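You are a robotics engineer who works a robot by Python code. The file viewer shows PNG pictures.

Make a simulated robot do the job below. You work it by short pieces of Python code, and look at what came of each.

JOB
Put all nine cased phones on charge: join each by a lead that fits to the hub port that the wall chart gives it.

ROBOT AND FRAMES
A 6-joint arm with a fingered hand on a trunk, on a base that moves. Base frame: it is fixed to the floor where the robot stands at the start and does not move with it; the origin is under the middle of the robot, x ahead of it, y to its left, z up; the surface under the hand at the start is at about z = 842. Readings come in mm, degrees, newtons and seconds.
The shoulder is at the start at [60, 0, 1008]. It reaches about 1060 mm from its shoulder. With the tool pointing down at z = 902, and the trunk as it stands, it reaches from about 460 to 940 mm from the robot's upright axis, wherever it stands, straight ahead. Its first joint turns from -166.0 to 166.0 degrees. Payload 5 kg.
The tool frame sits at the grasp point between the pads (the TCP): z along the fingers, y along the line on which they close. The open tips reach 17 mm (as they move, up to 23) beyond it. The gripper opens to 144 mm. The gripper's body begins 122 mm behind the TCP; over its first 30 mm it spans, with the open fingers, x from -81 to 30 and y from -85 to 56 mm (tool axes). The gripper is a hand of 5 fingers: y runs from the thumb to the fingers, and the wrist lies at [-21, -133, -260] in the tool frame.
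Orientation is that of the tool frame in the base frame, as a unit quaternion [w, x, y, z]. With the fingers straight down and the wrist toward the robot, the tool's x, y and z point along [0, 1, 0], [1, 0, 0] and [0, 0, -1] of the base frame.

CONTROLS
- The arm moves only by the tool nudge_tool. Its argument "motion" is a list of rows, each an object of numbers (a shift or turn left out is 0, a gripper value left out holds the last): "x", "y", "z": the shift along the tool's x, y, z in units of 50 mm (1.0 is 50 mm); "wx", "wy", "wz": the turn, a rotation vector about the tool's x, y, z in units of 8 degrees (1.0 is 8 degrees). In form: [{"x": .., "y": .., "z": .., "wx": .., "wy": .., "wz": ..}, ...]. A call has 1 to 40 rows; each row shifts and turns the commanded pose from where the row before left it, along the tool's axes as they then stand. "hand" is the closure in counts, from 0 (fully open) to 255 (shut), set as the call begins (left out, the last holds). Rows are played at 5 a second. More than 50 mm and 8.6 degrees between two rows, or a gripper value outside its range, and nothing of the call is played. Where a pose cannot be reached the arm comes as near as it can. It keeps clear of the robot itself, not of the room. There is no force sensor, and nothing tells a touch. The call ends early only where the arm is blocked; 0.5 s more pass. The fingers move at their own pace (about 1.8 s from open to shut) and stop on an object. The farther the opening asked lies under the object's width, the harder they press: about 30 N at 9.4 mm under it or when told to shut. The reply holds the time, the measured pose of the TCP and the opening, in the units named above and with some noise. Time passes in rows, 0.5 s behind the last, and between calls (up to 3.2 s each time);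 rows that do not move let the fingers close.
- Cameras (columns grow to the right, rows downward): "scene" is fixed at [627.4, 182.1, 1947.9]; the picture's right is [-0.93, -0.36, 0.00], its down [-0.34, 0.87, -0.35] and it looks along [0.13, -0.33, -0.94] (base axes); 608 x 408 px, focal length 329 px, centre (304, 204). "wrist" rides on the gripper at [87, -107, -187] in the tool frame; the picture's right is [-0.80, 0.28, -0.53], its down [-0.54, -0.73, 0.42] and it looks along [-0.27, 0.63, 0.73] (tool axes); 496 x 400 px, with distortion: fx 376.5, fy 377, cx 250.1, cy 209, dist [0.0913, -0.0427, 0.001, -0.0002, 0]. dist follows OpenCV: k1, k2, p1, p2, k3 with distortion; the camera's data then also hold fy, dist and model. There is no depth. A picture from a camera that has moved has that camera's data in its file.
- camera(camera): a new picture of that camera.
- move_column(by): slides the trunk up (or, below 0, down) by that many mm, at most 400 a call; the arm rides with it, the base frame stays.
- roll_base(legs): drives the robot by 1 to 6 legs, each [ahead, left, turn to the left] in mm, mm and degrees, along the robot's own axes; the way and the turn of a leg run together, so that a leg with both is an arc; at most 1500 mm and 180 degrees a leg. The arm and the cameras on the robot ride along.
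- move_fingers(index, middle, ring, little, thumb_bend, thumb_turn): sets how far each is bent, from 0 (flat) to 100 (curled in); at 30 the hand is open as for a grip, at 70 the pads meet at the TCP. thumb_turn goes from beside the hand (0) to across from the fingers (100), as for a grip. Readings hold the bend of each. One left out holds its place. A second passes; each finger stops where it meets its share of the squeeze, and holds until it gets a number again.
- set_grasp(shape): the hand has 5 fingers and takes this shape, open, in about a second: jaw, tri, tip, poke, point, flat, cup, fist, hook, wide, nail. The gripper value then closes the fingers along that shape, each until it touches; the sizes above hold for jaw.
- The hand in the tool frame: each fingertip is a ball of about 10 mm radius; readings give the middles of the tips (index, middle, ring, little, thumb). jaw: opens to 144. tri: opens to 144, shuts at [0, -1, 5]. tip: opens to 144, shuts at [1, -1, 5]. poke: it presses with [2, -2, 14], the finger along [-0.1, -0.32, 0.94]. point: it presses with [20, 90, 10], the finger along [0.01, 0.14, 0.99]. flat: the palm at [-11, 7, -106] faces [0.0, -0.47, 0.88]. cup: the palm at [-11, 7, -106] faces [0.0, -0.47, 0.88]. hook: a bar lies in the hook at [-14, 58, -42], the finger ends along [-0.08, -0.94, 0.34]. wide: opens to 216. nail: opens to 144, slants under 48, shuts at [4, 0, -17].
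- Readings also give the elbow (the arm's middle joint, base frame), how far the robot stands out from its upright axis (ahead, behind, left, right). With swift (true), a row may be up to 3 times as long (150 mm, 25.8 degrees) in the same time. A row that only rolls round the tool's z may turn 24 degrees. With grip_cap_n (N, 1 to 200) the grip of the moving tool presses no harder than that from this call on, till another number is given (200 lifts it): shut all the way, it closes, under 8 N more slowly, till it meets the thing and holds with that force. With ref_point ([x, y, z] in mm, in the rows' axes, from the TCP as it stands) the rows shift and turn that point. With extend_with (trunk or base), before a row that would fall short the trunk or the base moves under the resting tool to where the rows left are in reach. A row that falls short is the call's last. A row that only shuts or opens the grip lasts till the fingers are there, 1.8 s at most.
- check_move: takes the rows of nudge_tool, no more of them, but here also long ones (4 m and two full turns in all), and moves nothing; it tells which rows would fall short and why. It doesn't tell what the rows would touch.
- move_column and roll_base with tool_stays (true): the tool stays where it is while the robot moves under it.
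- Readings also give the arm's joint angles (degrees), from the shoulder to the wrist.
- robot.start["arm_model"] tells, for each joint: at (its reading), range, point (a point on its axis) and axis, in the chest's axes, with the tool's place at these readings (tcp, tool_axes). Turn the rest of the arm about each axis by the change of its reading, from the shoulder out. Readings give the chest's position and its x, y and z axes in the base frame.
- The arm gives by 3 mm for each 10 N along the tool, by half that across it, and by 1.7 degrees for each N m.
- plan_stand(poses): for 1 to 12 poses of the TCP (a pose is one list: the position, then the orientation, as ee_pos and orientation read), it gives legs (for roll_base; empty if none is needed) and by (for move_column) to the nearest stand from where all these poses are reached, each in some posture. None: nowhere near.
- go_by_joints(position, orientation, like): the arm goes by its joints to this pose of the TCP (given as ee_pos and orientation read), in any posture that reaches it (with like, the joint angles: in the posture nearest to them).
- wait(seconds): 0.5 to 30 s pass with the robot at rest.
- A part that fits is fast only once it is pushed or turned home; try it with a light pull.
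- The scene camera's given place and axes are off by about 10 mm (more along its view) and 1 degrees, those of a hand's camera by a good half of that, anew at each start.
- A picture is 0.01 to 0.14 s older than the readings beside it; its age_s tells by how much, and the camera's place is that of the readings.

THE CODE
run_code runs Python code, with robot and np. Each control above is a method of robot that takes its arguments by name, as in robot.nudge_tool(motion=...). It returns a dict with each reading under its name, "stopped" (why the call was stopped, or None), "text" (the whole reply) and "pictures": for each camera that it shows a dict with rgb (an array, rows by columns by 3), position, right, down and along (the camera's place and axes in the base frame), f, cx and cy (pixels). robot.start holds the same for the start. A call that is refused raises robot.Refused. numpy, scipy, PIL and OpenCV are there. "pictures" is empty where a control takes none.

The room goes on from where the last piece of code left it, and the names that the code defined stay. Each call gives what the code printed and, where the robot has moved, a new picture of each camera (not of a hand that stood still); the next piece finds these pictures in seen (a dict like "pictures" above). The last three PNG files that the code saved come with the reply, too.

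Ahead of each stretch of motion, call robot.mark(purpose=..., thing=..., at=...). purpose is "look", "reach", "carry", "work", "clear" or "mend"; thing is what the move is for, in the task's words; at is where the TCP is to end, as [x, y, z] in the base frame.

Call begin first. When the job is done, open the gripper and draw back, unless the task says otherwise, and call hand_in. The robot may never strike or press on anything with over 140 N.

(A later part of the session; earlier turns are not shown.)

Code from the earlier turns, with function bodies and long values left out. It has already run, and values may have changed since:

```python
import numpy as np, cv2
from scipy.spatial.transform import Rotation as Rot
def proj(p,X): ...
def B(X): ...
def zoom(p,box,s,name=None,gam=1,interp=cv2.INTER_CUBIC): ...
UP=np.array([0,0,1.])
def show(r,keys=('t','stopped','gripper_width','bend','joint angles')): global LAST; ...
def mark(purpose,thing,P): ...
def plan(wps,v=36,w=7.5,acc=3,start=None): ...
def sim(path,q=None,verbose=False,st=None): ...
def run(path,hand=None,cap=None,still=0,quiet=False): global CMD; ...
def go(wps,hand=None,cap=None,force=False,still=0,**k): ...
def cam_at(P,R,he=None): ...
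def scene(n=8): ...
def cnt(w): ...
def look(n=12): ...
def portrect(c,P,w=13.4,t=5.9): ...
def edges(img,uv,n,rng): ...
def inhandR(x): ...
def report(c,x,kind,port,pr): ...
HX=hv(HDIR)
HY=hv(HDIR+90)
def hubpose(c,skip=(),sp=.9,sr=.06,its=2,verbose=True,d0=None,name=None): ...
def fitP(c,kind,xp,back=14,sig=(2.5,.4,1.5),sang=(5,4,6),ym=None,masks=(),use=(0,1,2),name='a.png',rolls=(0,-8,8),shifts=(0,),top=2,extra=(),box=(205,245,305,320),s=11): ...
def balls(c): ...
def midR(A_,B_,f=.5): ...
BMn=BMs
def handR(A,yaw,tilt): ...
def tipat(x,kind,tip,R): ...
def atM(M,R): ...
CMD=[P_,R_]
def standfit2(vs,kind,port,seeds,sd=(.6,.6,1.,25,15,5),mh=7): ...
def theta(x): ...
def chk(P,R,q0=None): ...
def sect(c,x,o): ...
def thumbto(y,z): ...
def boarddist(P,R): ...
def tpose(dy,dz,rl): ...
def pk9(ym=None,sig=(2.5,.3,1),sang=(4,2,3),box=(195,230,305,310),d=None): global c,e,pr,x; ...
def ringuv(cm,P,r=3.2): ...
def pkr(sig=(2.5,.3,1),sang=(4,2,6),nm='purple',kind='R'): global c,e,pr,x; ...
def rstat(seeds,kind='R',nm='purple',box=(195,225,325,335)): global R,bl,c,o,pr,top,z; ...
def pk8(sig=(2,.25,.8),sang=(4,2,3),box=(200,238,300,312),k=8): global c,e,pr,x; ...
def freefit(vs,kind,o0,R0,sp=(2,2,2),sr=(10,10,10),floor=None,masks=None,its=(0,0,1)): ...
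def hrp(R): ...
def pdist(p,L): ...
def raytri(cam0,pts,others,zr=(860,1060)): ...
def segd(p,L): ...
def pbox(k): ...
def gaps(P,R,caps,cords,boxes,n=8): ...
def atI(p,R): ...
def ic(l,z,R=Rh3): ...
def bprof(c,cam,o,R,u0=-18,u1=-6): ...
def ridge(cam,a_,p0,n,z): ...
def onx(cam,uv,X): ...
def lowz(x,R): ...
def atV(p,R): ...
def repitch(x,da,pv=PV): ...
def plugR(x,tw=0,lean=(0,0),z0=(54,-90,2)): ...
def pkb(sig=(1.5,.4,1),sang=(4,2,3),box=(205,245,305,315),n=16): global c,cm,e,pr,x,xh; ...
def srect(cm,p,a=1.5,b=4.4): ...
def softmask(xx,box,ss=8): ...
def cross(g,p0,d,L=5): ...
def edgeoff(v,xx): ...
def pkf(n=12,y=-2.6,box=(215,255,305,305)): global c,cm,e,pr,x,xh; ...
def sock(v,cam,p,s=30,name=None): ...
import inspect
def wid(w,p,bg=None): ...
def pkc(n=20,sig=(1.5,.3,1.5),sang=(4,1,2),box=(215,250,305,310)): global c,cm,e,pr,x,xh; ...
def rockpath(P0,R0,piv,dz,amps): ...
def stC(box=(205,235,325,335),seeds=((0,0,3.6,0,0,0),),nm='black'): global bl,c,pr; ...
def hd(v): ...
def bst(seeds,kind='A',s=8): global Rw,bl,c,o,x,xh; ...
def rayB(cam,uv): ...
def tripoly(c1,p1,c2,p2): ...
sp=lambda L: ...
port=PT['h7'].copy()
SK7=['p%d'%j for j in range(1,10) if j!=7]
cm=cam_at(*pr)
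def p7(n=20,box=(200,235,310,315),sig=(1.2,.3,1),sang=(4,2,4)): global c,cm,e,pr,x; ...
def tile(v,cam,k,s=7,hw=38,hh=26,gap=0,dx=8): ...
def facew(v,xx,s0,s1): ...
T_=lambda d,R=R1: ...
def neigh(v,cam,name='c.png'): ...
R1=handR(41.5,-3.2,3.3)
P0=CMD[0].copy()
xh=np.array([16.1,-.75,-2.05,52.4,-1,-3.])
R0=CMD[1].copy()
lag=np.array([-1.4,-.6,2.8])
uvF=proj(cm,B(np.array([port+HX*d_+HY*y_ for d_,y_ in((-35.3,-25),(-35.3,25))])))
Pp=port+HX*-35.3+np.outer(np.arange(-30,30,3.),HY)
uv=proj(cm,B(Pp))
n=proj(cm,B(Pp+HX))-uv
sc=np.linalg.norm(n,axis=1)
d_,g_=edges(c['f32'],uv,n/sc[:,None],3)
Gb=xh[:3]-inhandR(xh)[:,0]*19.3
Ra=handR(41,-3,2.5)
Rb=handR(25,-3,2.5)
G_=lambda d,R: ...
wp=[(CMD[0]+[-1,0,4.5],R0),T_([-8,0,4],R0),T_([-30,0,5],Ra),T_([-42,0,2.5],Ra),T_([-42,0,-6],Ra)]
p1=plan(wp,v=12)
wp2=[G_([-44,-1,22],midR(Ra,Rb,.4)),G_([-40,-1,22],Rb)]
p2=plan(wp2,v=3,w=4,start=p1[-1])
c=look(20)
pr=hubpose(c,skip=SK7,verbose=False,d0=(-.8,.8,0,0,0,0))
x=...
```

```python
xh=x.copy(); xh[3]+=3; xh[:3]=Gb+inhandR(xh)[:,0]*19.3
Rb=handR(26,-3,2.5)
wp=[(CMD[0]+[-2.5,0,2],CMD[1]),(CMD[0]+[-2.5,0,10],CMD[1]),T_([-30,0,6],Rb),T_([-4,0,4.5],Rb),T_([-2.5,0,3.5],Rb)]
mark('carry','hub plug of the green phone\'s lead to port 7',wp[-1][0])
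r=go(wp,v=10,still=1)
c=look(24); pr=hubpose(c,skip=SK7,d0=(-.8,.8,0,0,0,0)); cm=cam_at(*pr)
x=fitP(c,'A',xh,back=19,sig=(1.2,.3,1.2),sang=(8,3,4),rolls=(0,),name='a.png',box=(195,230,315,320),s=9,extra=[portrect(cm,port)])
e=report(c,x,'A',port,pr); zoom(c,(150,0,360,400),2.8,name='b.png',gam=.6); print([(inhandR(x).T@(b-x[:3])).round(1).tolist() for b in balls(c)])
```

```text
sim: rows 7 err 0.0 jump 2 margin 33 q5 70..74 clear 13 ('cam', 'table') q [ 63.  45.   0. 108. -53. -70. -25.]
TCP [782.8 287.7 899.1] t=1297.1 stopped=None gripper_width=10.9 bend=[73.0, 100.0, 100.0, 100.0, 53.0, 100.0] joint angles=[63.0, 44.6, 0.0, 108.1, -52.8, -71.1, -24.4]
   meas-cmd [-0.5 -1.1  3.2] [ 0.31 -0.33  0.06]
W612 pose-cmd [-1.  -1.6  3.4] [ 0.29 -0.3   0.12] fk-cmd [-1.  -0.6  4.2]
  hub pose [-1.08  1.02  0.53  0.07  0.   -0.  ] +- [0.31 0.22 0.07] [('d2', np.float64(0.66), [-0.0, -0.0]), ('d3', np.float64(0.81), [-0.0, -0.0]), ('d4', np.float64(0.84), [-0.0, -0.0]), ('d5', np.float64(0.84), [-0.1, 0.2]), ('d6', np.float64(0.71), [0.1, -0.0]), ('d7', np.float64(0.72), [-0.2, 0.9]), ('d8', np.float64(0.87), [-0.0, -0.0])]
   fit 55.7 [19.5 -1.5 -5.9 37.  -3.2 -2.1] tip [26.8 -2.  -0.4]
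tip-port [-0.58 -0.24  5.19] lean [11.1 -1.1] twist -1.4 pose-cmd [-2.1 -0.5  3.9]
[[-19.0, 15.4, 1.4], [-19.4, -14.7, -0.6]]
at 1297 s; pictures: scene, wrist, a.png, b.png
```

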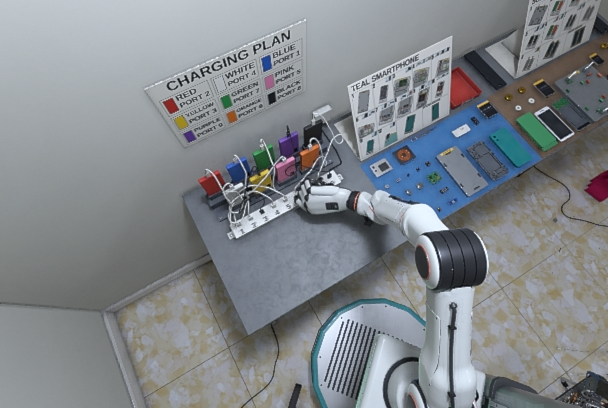

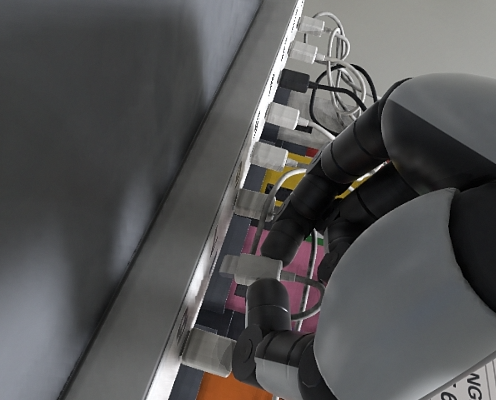

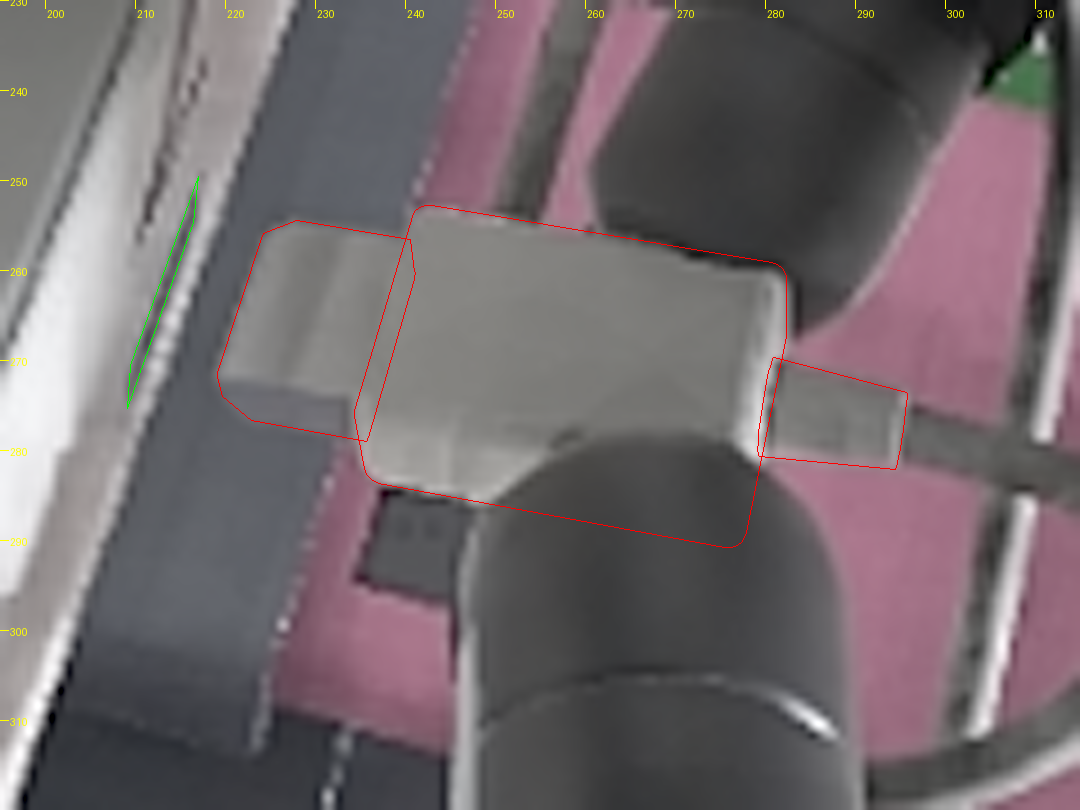

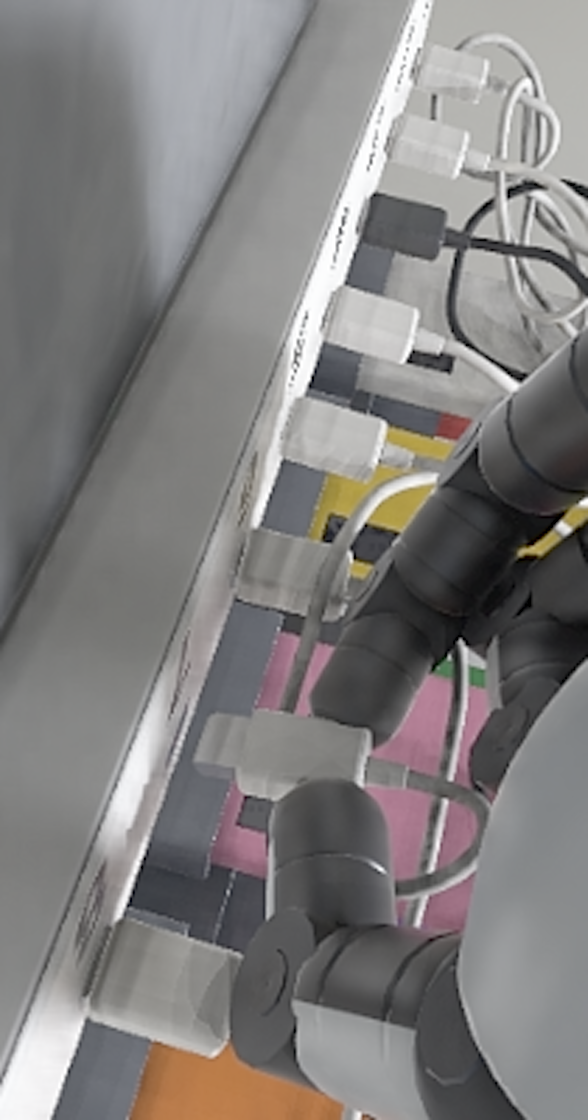

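```python
xh=x.copy(); R0=CMD[1].copy(); tipc=CMD[0]+R0@(xh[:3]+inhandR(xh)[:,0]*9.2); R1=handR(26,-1.8,3)
wp=[(tipat(xh,'A',tipc+np.array(d),midR(R0,R1,f)),midR(R0,R1,f)) for f,d in ((.6,[.1,.1,-1.2]),(1,[.2,.1,-2.5]),(1,[.2,.1,-3.7]))]
r=run(wp,still=1)
def p7(n=24,box=(200,235,310,315),sig=(1.2,.3,1),sang=(4,1.5,1.5)):
    global c,x,pr,e,cm
    c=look(n); pr=hubpose(c,skip=SK7+['p7'],d0=(-.8,.8,0,0,0,0),its=2,verbose=False); cm=cam_at(*pr)
    m=[proj(cm,B(np.array([port+HX*a*5+HY*b*9+UP*z for a in(-1,1) for b in(-1,1) for z in(-12,.4)])))]
    x=fitP(c,'A',xh,back=19,sig=sig,sang=sang,rolls=(0,),masks=m,name='a.png',extra=[portrect(cm,port)],box=box,s=9)
    e=report(c,x,'A',port,pr); print('d',(pr[0]-c['pr'][0]).round(1),'grip',(x[:3]-inhandR(x)[:,0]*19).round(1),LAST['gripper_width']); neigh(c,cm,'b.png')
p7()
```

```text
TCP [782.7 286.8 895.4] t=1298.0 stopped=None gripper_width=10.9 bend=[73.0, 100.0, 100.0, 100.0, 53.0, 100.0] joint angles=[63.4, 45.5, 0.0, 107.0, -53.9, -71.9, -23.7]
   meas-cmd [-0.8 -2.1  3.2] [-0.14 -0.16  0.09]
W613 pose-cmd [-0.9 -1.7  3.1] [-0.06 -0.14  0.06] fk-cmd [-0.3 -1.7  4.8]
   fit 55.7 [19.2 -1.3 -5.7 38.  -2.3 -2.5] tip [26.5 -1.7 -0. ]
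tip-port [ 0.44 -0.28  1.54] lean [12.   0.1] twist 0.2 pose-cmd [-1.7 -0.9  3.7]
d [-0.8  0.9  0.6] grip [  4.2  -0.5 -17.3] 10.9
at 1298 s; pictures: scene, wrist, a.png, b.png
```

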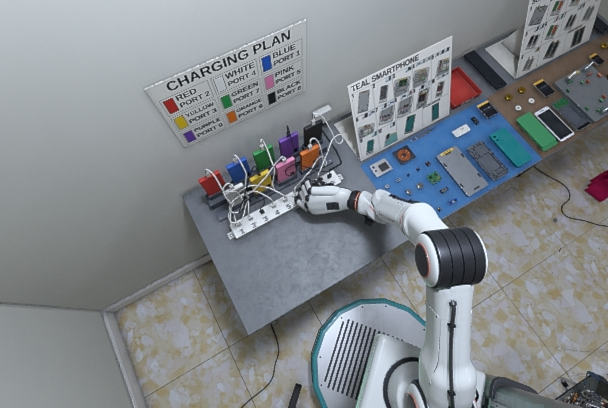

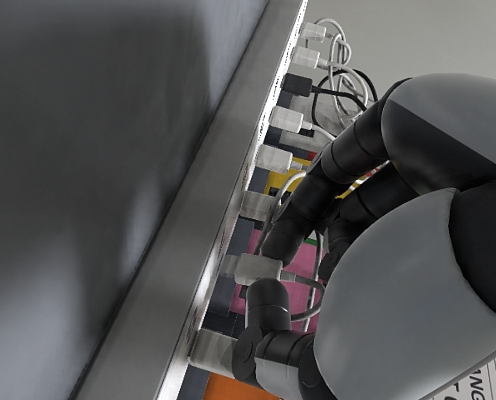

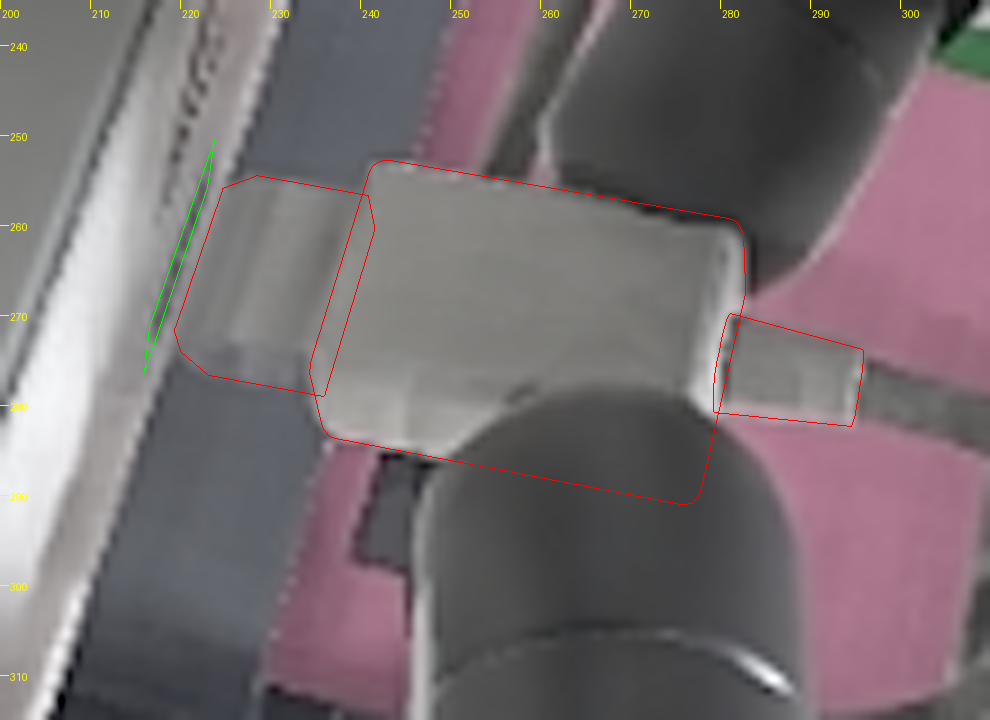

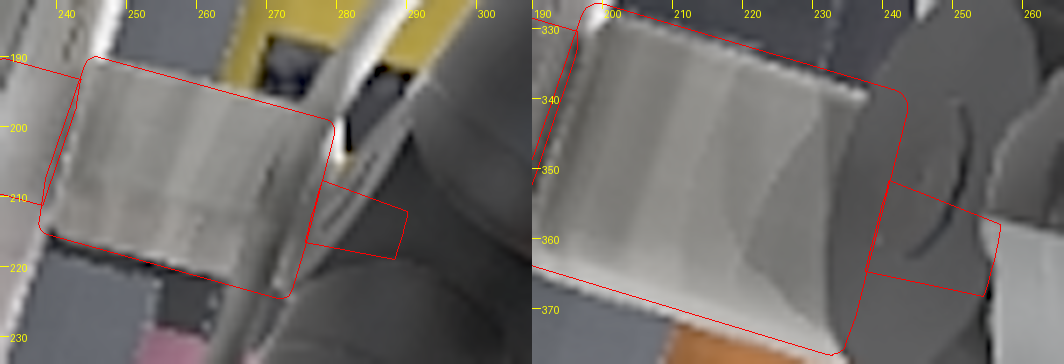

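```python
xh=x.copy(); P0=CMD[0].copy(); R0=CMD[1].copy()
mark('work','hub plug of the green phone\'s lead into port 7',P0+[0,0,-5])
r=run([(P0+d,R0) for d in np.array([[-.6,.1,-.3],[-.7,.1,-1.2],[-.7,.1,-2.3],[-.7,.1,-3.5],[-.7,.1,-5]])],still=1)
p7()
```

```text
TCP [780.3 288.7 892.2] t=1299.4 stopped=None gripper_width=10.9 bend=[73.0, 100.0, 100.0, 100.0, 53.0, 100.0] joint angles=[63.5, 46.0, 0.0, 106.9, -53.8, -72.3, -23.7]
   meas-cmd [-2.4 -0.4  5. ] [ 0.16 -0.24  0.1 ]
W614 pose-cmd [-1.8 -0.6  5.1] [ 0.15 -0.18  0.14] fk-cmd [-0.9 -1.4  6. ]
   fit 46.0 [18.6 -1.4 -5.8 38.4 -2.6 -2.9] tip [25.8 -1.8 -0.1]
tip-port [-0.31  0.23 -0.95] lean [12.5 -0.1] twist 0.6 pose-cmd [-2.  -0.3  5.6]
d [-0.2  0.3  0.6] grip [  3.7  -0.5 -17.6] 10.9
at 1299 s; pictures: scene, wrist, a.png, b.png
```

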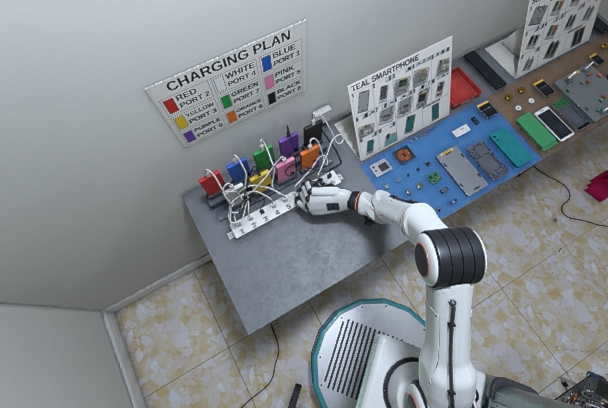

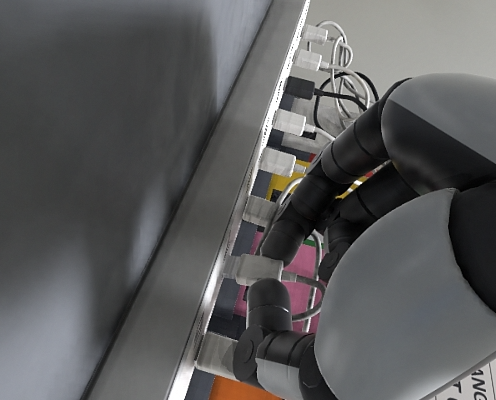

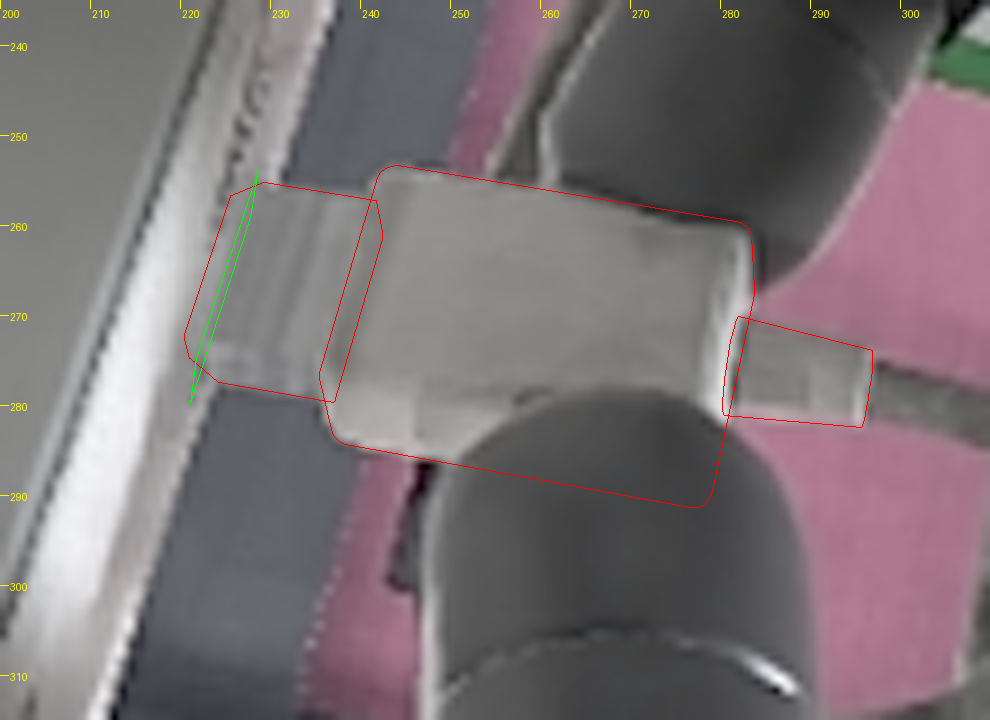

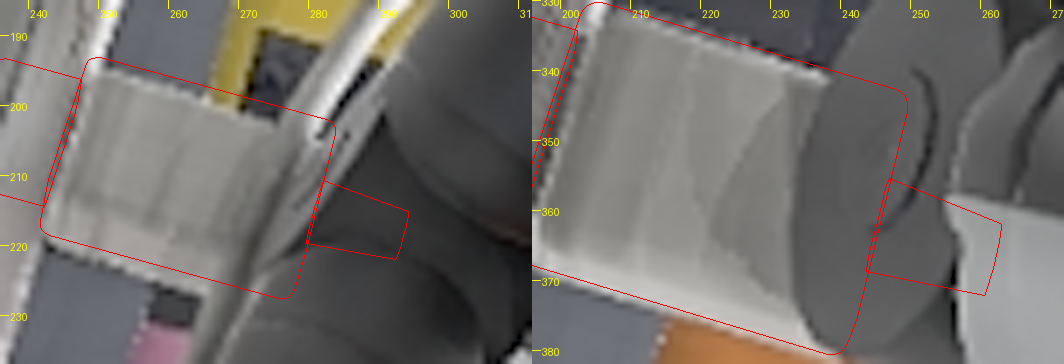

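```python
xh=x.copy(); P0=CMD[0].copy(); R0=CMD[1].copy()
r=run([(P0+d,R0) for d in np.array([[.3,0,-1],[.7,0,-2],[1.2,0,-3],[1.7,0,-4],[2.2,0,-5]])],still=1)
p7()
```

```text
TCP [781.  289.2 890.5] t=1300.7 stopped=None gripper_width=11.4 bend=[74.0, 100.0, 100.0, 100.0, 53.0, 100.0] joint angles=[63.4, 46.6, 0.0, 106.4, -53.9, -72.3, -23.8]
   meas-cmd [-4.   0.1  8.3] [ 0.11 -0.19  0.37]
W615 pose-cmd [-3.6 -0.1  8. ] [ 0.08 -0.2   0.39] fk-cmd [-1.9 -0.5  7.3]
   fit 39.9 [17.9 -1.3 -6.1 40.  -2.5 -3.3] tip [24.9 -1.7 -0.2]
tip-port [ 0.47  0.49 -2.97] lean [14.  -0.1] twist 1.2 pose-cmd [-3.7 -0.   7.8]
d [-0.1  0.1 -0.2] grip [  3.4  -0.5 -18.3] 11.4
at 1301 s; pictures: scene, wrist, a.png, b.png
```

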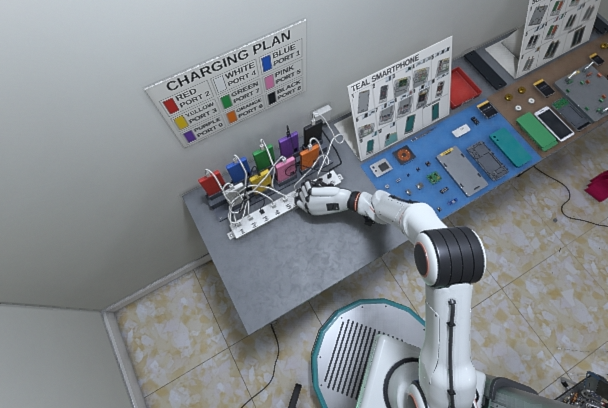

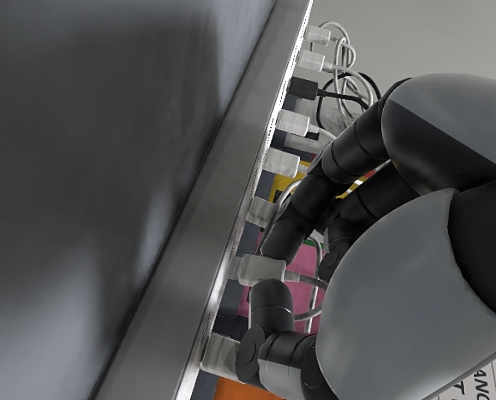

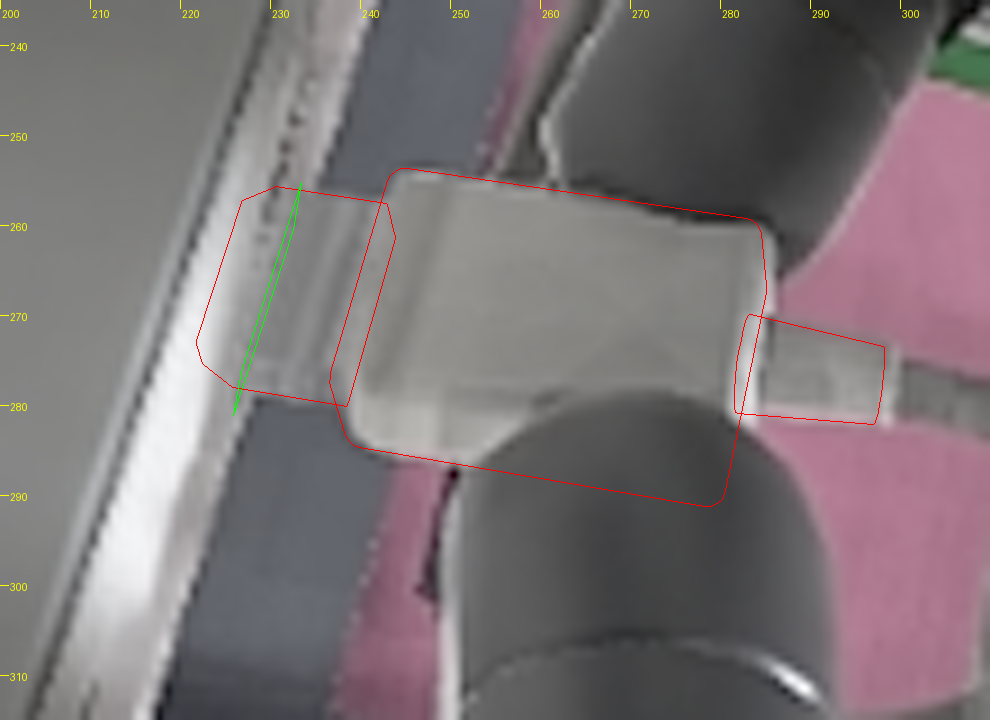

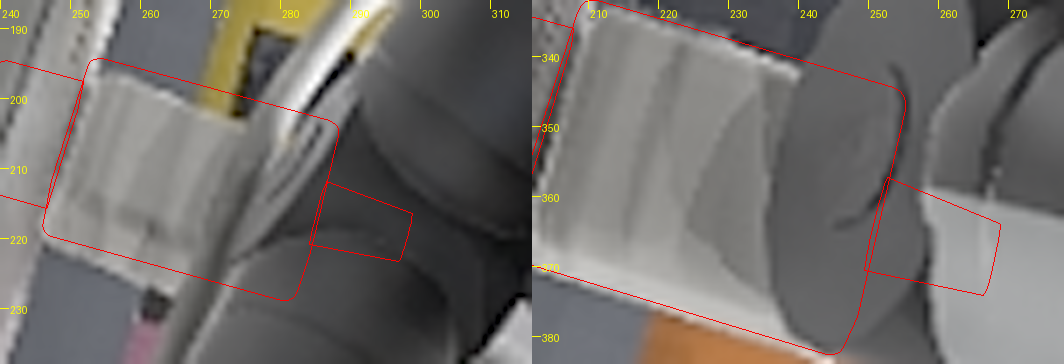

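```python
xh=x.copy(); xh[:3]-=inhandR(xh)[:,0]*.8; P0=CMD[0].copy(); R0=CMD[1].copy(); piv=P0+R0@(xh[:3]+inhandR(xh)[:,0]*8)
wp=[]
for i,(ax_,az_) in enumerate([(2,1),(3,0),(0,-2),(-3,0),(-2,1),(0,0)]):
    Q=Rot.from_rotvec(np.radians([ax_,0,az_])).as_matrix(); wp.append((piv+Q@(P0-piv)+np.array([1.6,0,-1])*(i+1)/6,Q@R0))
r=run(wp,still=1)
p7(sig=(2,.3,1))
```

```text
TCP [782.2 288.5 887.1] t=1302.3 stopped=None gripper_width=11.7 bend=[74.0, 100.0, 100.0, 100.0, 53.0, 100.0] joint angles=[63.3, 46.8, 0.0, 106.1, -54.1, -72.1, -23.9]
   meas-cmd [-4.4 -0.6  5.9] [-0.14 -0.11  0.51]
W616 pose-cmd [-3.8 -1.1  6.2] [-0.12 -0.11  0.35] fk-cmd [-2.3 -0.1  7.1]
   fit 41.8 [16.7 -1.7 -8.3 38.1 -3.7 -4.1] tip [24.  -2.3 -2.7]
tip-port [ 0.15 -1.44 -3.89] lean [12.1 -1.4] twist 1.8 pose-cmd [-3.7 -1.2  5.9]
d [ 0.1 -0.1 -0.2] grip [  1.8  -0.5 -20. ] 11.7
at 1306 s; pictures: scene, wrist, a.png, b.png
```

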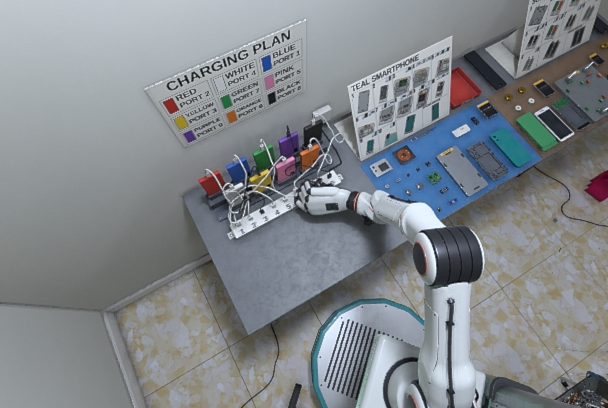

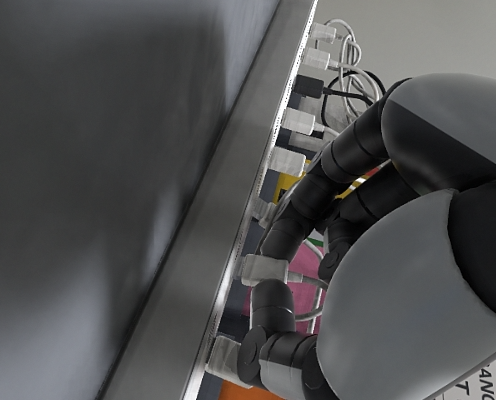

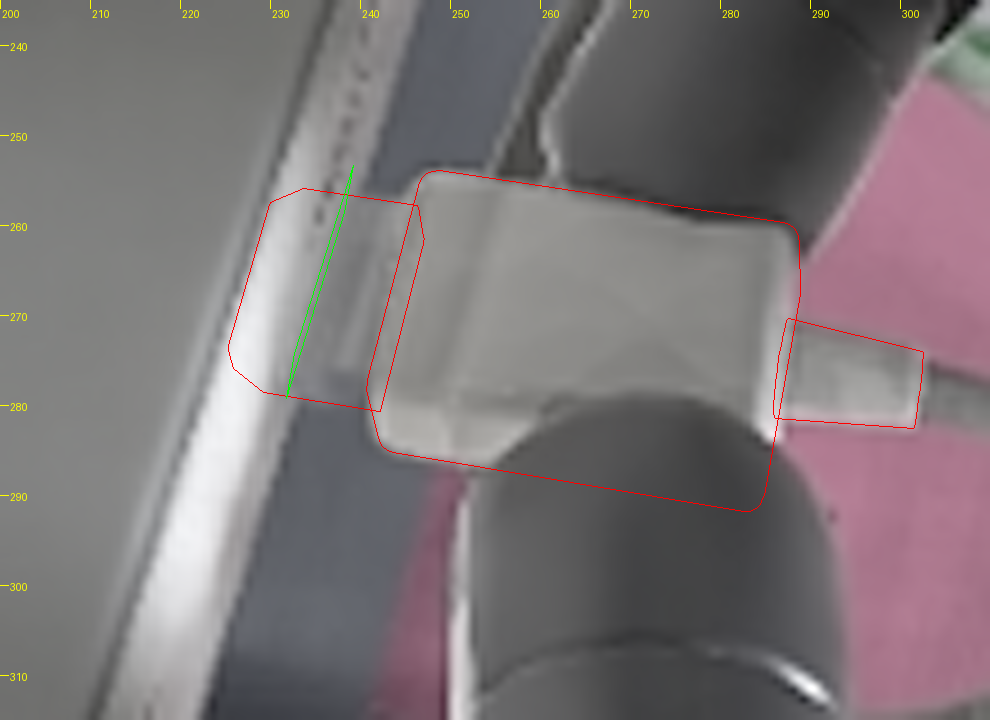

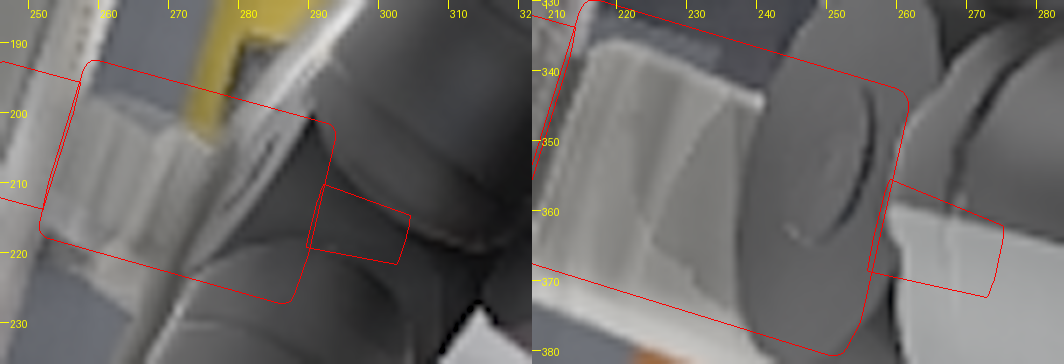

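```python
c=look(30); zoom(c,(235,165,315,255),12,name='a.png',gam=.7); zoom(c,(190,310,280,400),11,name='b.png',gam=.7)
s_=scene(12); zoom(s_,(265,140,355,225),11,name='c.png',gam=.8)
```

```text
W617 pose-cmd [-3.6 -1.4  6.2] [-0.11 -0.09  0.27] fk-cmd [-2.3 -0.1  7.1]
at 1306 s; pictures: a.png, b.png, c.png
```

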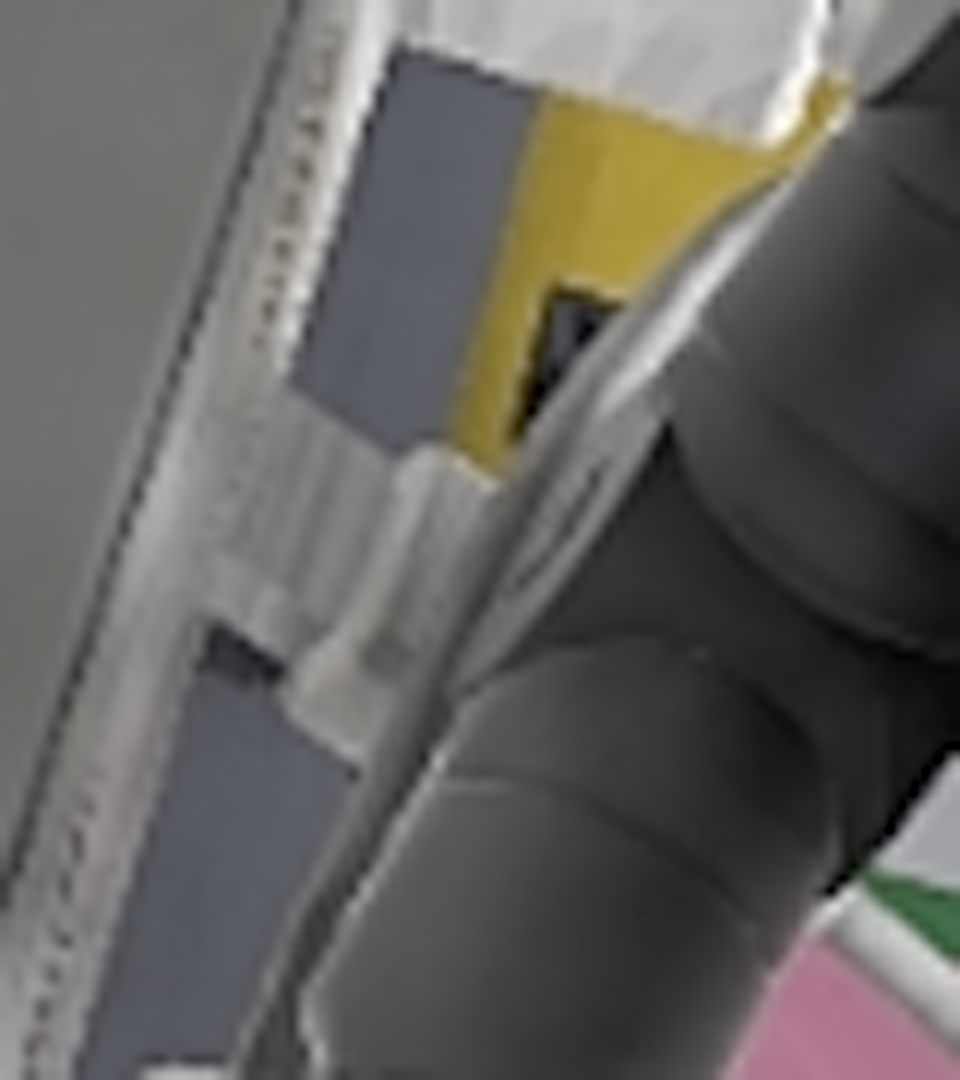

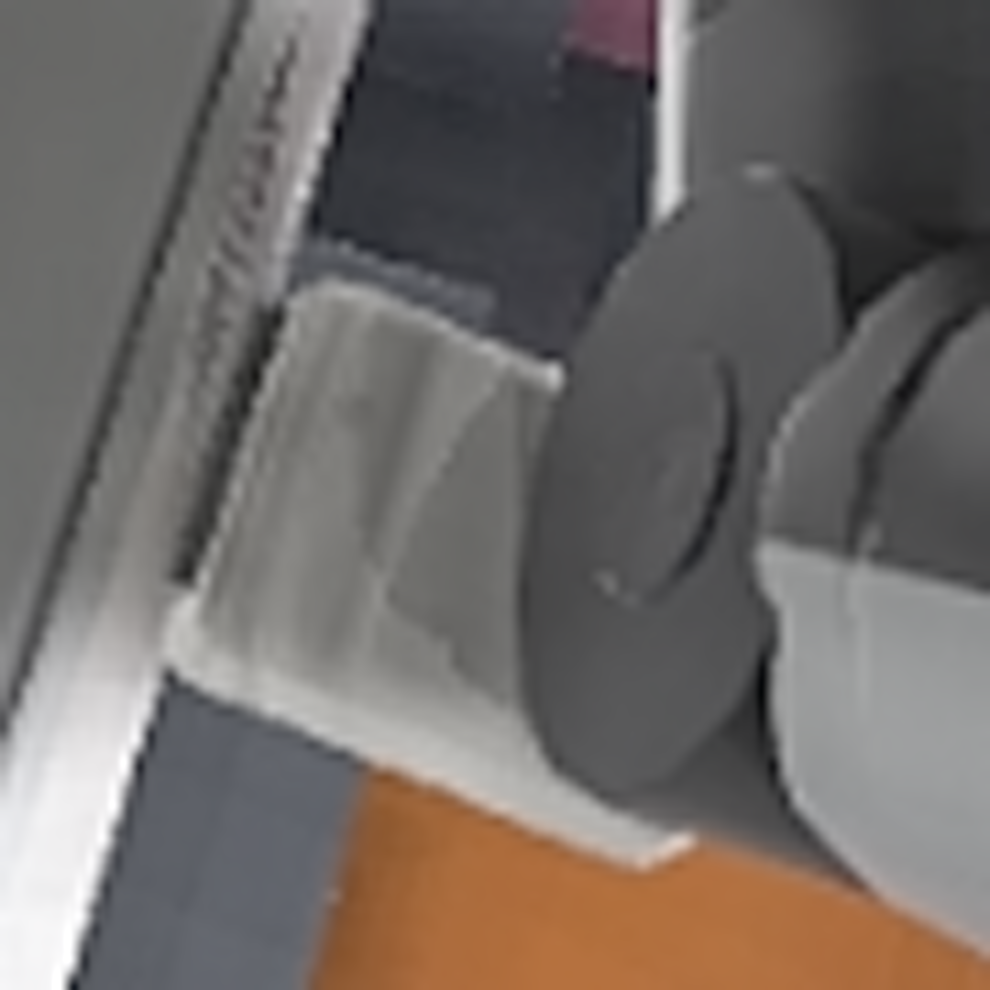

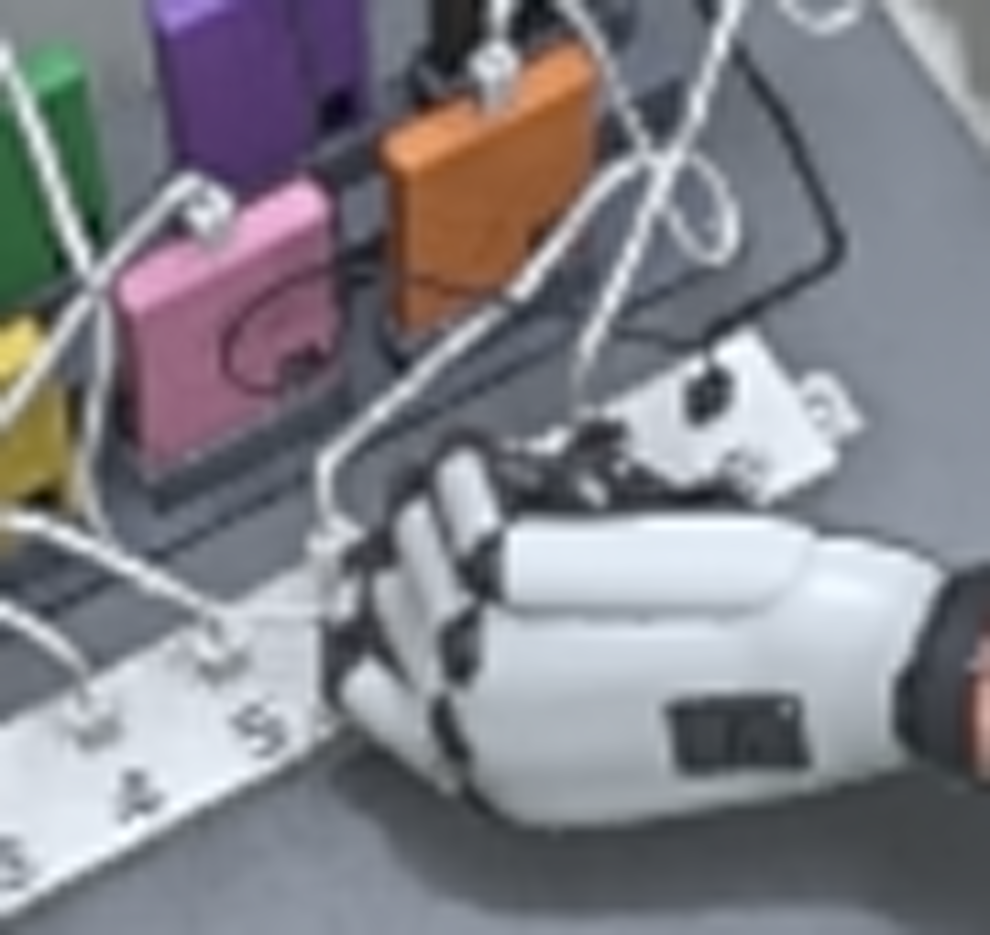

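```python
P0=CMD[0].copy(); R0=CMD[1].copy()
mark('clear','hub plug of the green phone\'s lead (let go to regrip at its shoulder)',P0+[-20,0,4])
r=run([(P0+d,R0) for d in np.array([[-1.5,0,1.2],[-2.8,0,2.2],[-3.6,0,2.8],[-4,0,3],[-4,0,3]])],hand=cnt(18),cap=6,quiet=True)
R1=handR(36,-3,3); M0=CMD[0]+R0@BMn
r=go([atM(M0+[-8,0,.5],R0),atM(M0+[-20,0,7],R1)],v=7,w=4,still=1,force=True)
c=look(24); pr=hubpose(c,skip=SK7+['p7'],d0=(-.8,.8,0,0,0,0)); cm=cam_at(*pr); zoom(c,(150,130,350,400),4,name='a.png',gam=.65)
s_=scene(10); zoom(s_,(265,140,355,225),11,name='c.png',gam=.8)
```

```text
TCP [780.3 288.7 886.2] t=1307.5 gripper_width=17.8
   meas-cmd [-2.3 -0.3  2. ] [-0.16 -0.07  0.07]
  sim: rows 6 err 0.0 jump 4 margin 39 q5 64..72 clear 12 ('cam', 'table') q [ 63.  42.   0. 108. -64. -64. -13.]
TCP [759.5 289.  891.3] t=1309.0 stopped=None gripper_width=19.1 bend=[73.0, 93.0, 95.0, 96.0, 50.0, 100.0] joint angles=[63.1, 41.5, 0.0, 107.9, -64.8, -64.5, -12.2]
   meas-cmd [-2.1  0.1  2.9] [0.14 0.14 0.13]
W618 pose-cmd [-1.8 -0.2  2.2] [0.13 0.15 0.14] fk-cmd [-0.2 -0.   2.5]
  hub pose [ 0.5   0.56 -0.62  0.   -0.    0.01] +- [0.3  0.22 0.09] [('d1', np.float64(0.84), [-0.1, 0.5]), ('d2', np.float64(0.84), [-0.1, 0.1]), ('d3', np.float64(0.91), [0.1, -0.1]), ('d4', np.float64(0.91), [-0.1, 0.4]), ('d5', np.float64(0.91), [0.0, -0.1]), ('d6', np.float64(0.93), [0.1, -0.1]), ('d8', np.float64(0.93), [-0.1, 0.2])]
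at 1309 s; pictures: scene, wrist, a.png, c.png
```

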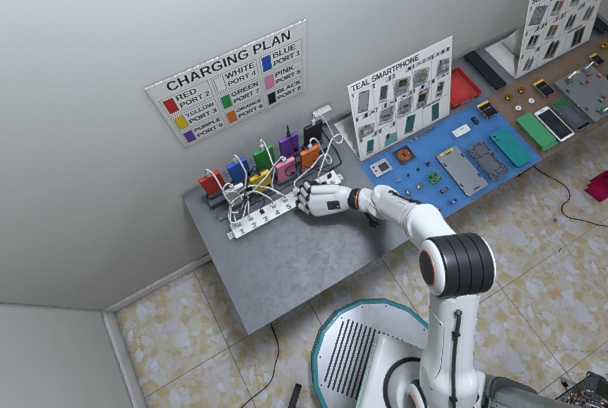

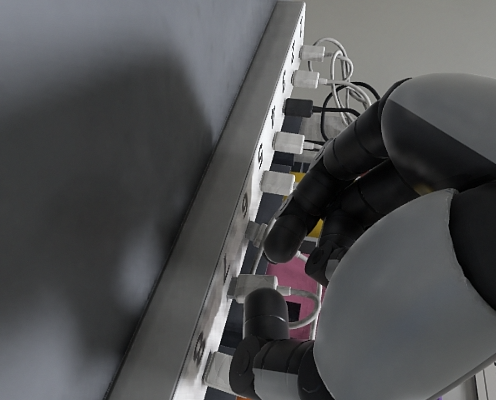

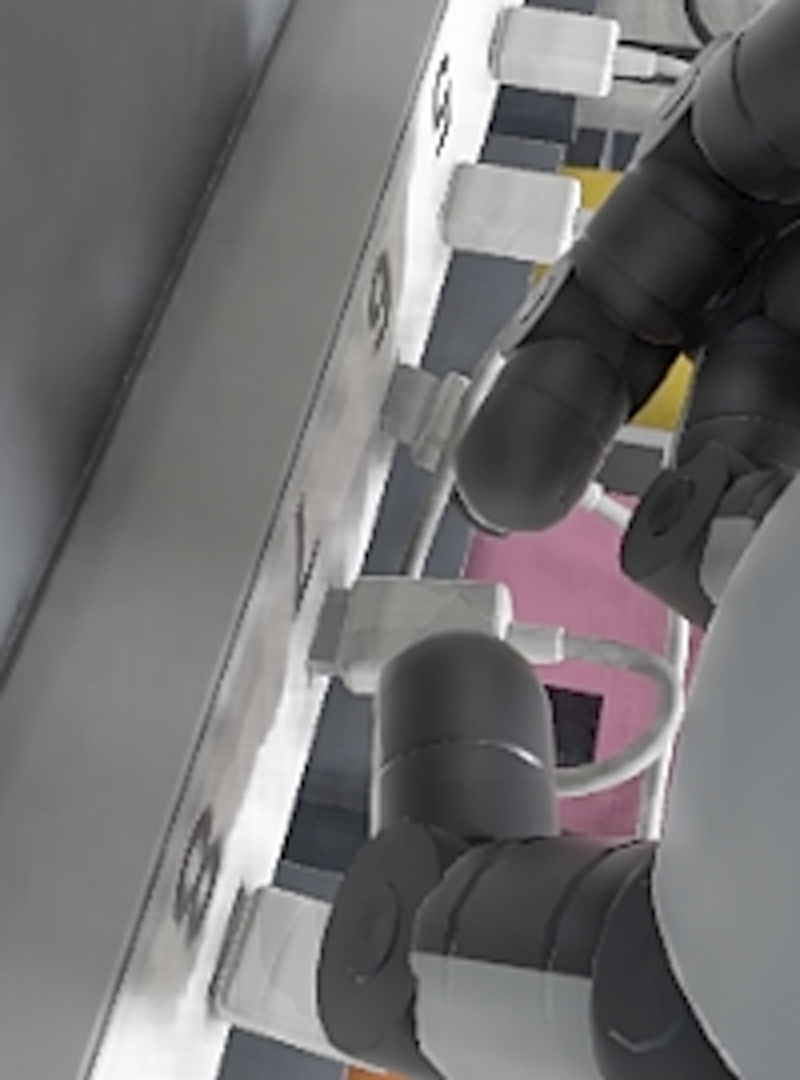

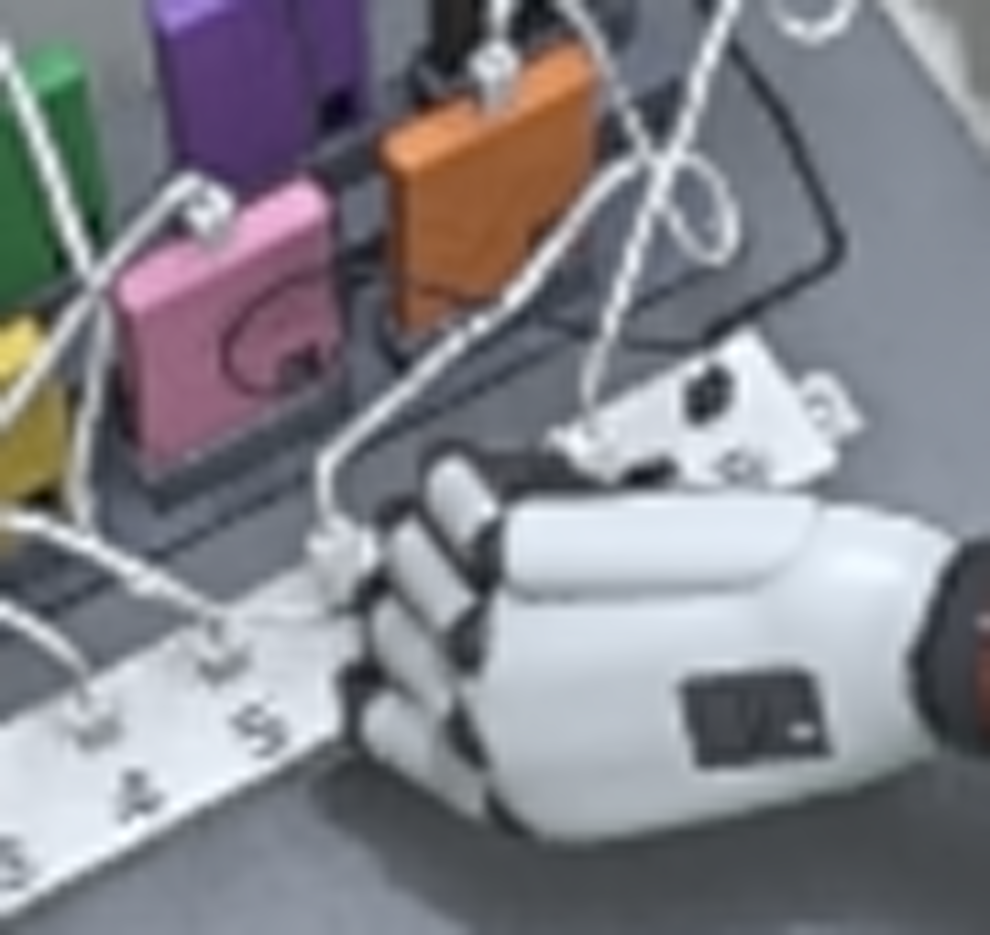

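```python
FULL=list(range(1,10))
R1=handR(56,-4,3)
mark('reach','shoulder of the hub plug in port 7',atM(port+[-8,0,34],R1)[0])
r=go([atM(port+[-27,0,30],midR(CMD[1],R1,.5)),atM(port+[-23,0,35],R1)],hand=cnt(16),v=7,w=5,still=1)
c=look(24); SKA=['p%d'%j for j in range(1,10)]; pr=hubpose(c,skip=SKA,d0=(-.8,.8,0,0,0,0),verbose=False); cm=cam_at(*pr); zoom(c,(150,130,350,400),4,name='b.png',gam=.65)
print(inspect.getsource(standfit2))
```

```text
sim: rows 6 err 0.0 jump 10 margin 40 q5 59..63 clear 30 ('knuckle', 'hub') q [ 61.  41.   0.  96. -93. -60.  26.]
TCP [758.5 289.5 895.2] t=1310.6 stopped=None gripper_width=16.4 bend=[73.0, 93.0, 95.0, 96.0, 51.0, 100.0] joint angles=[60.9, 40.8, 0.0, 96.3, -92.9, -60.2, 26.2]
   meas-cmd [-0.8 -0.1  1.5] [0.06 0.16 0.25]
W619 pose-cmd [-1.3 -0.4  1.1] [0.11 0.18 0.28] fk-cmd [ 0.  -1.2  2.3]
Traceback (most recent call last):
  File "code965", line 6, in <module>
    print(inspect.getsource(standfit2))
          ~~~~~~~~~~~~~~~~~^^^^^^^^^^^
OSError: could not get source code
at 1311 s; pictures: scene, wrist, b.png
```

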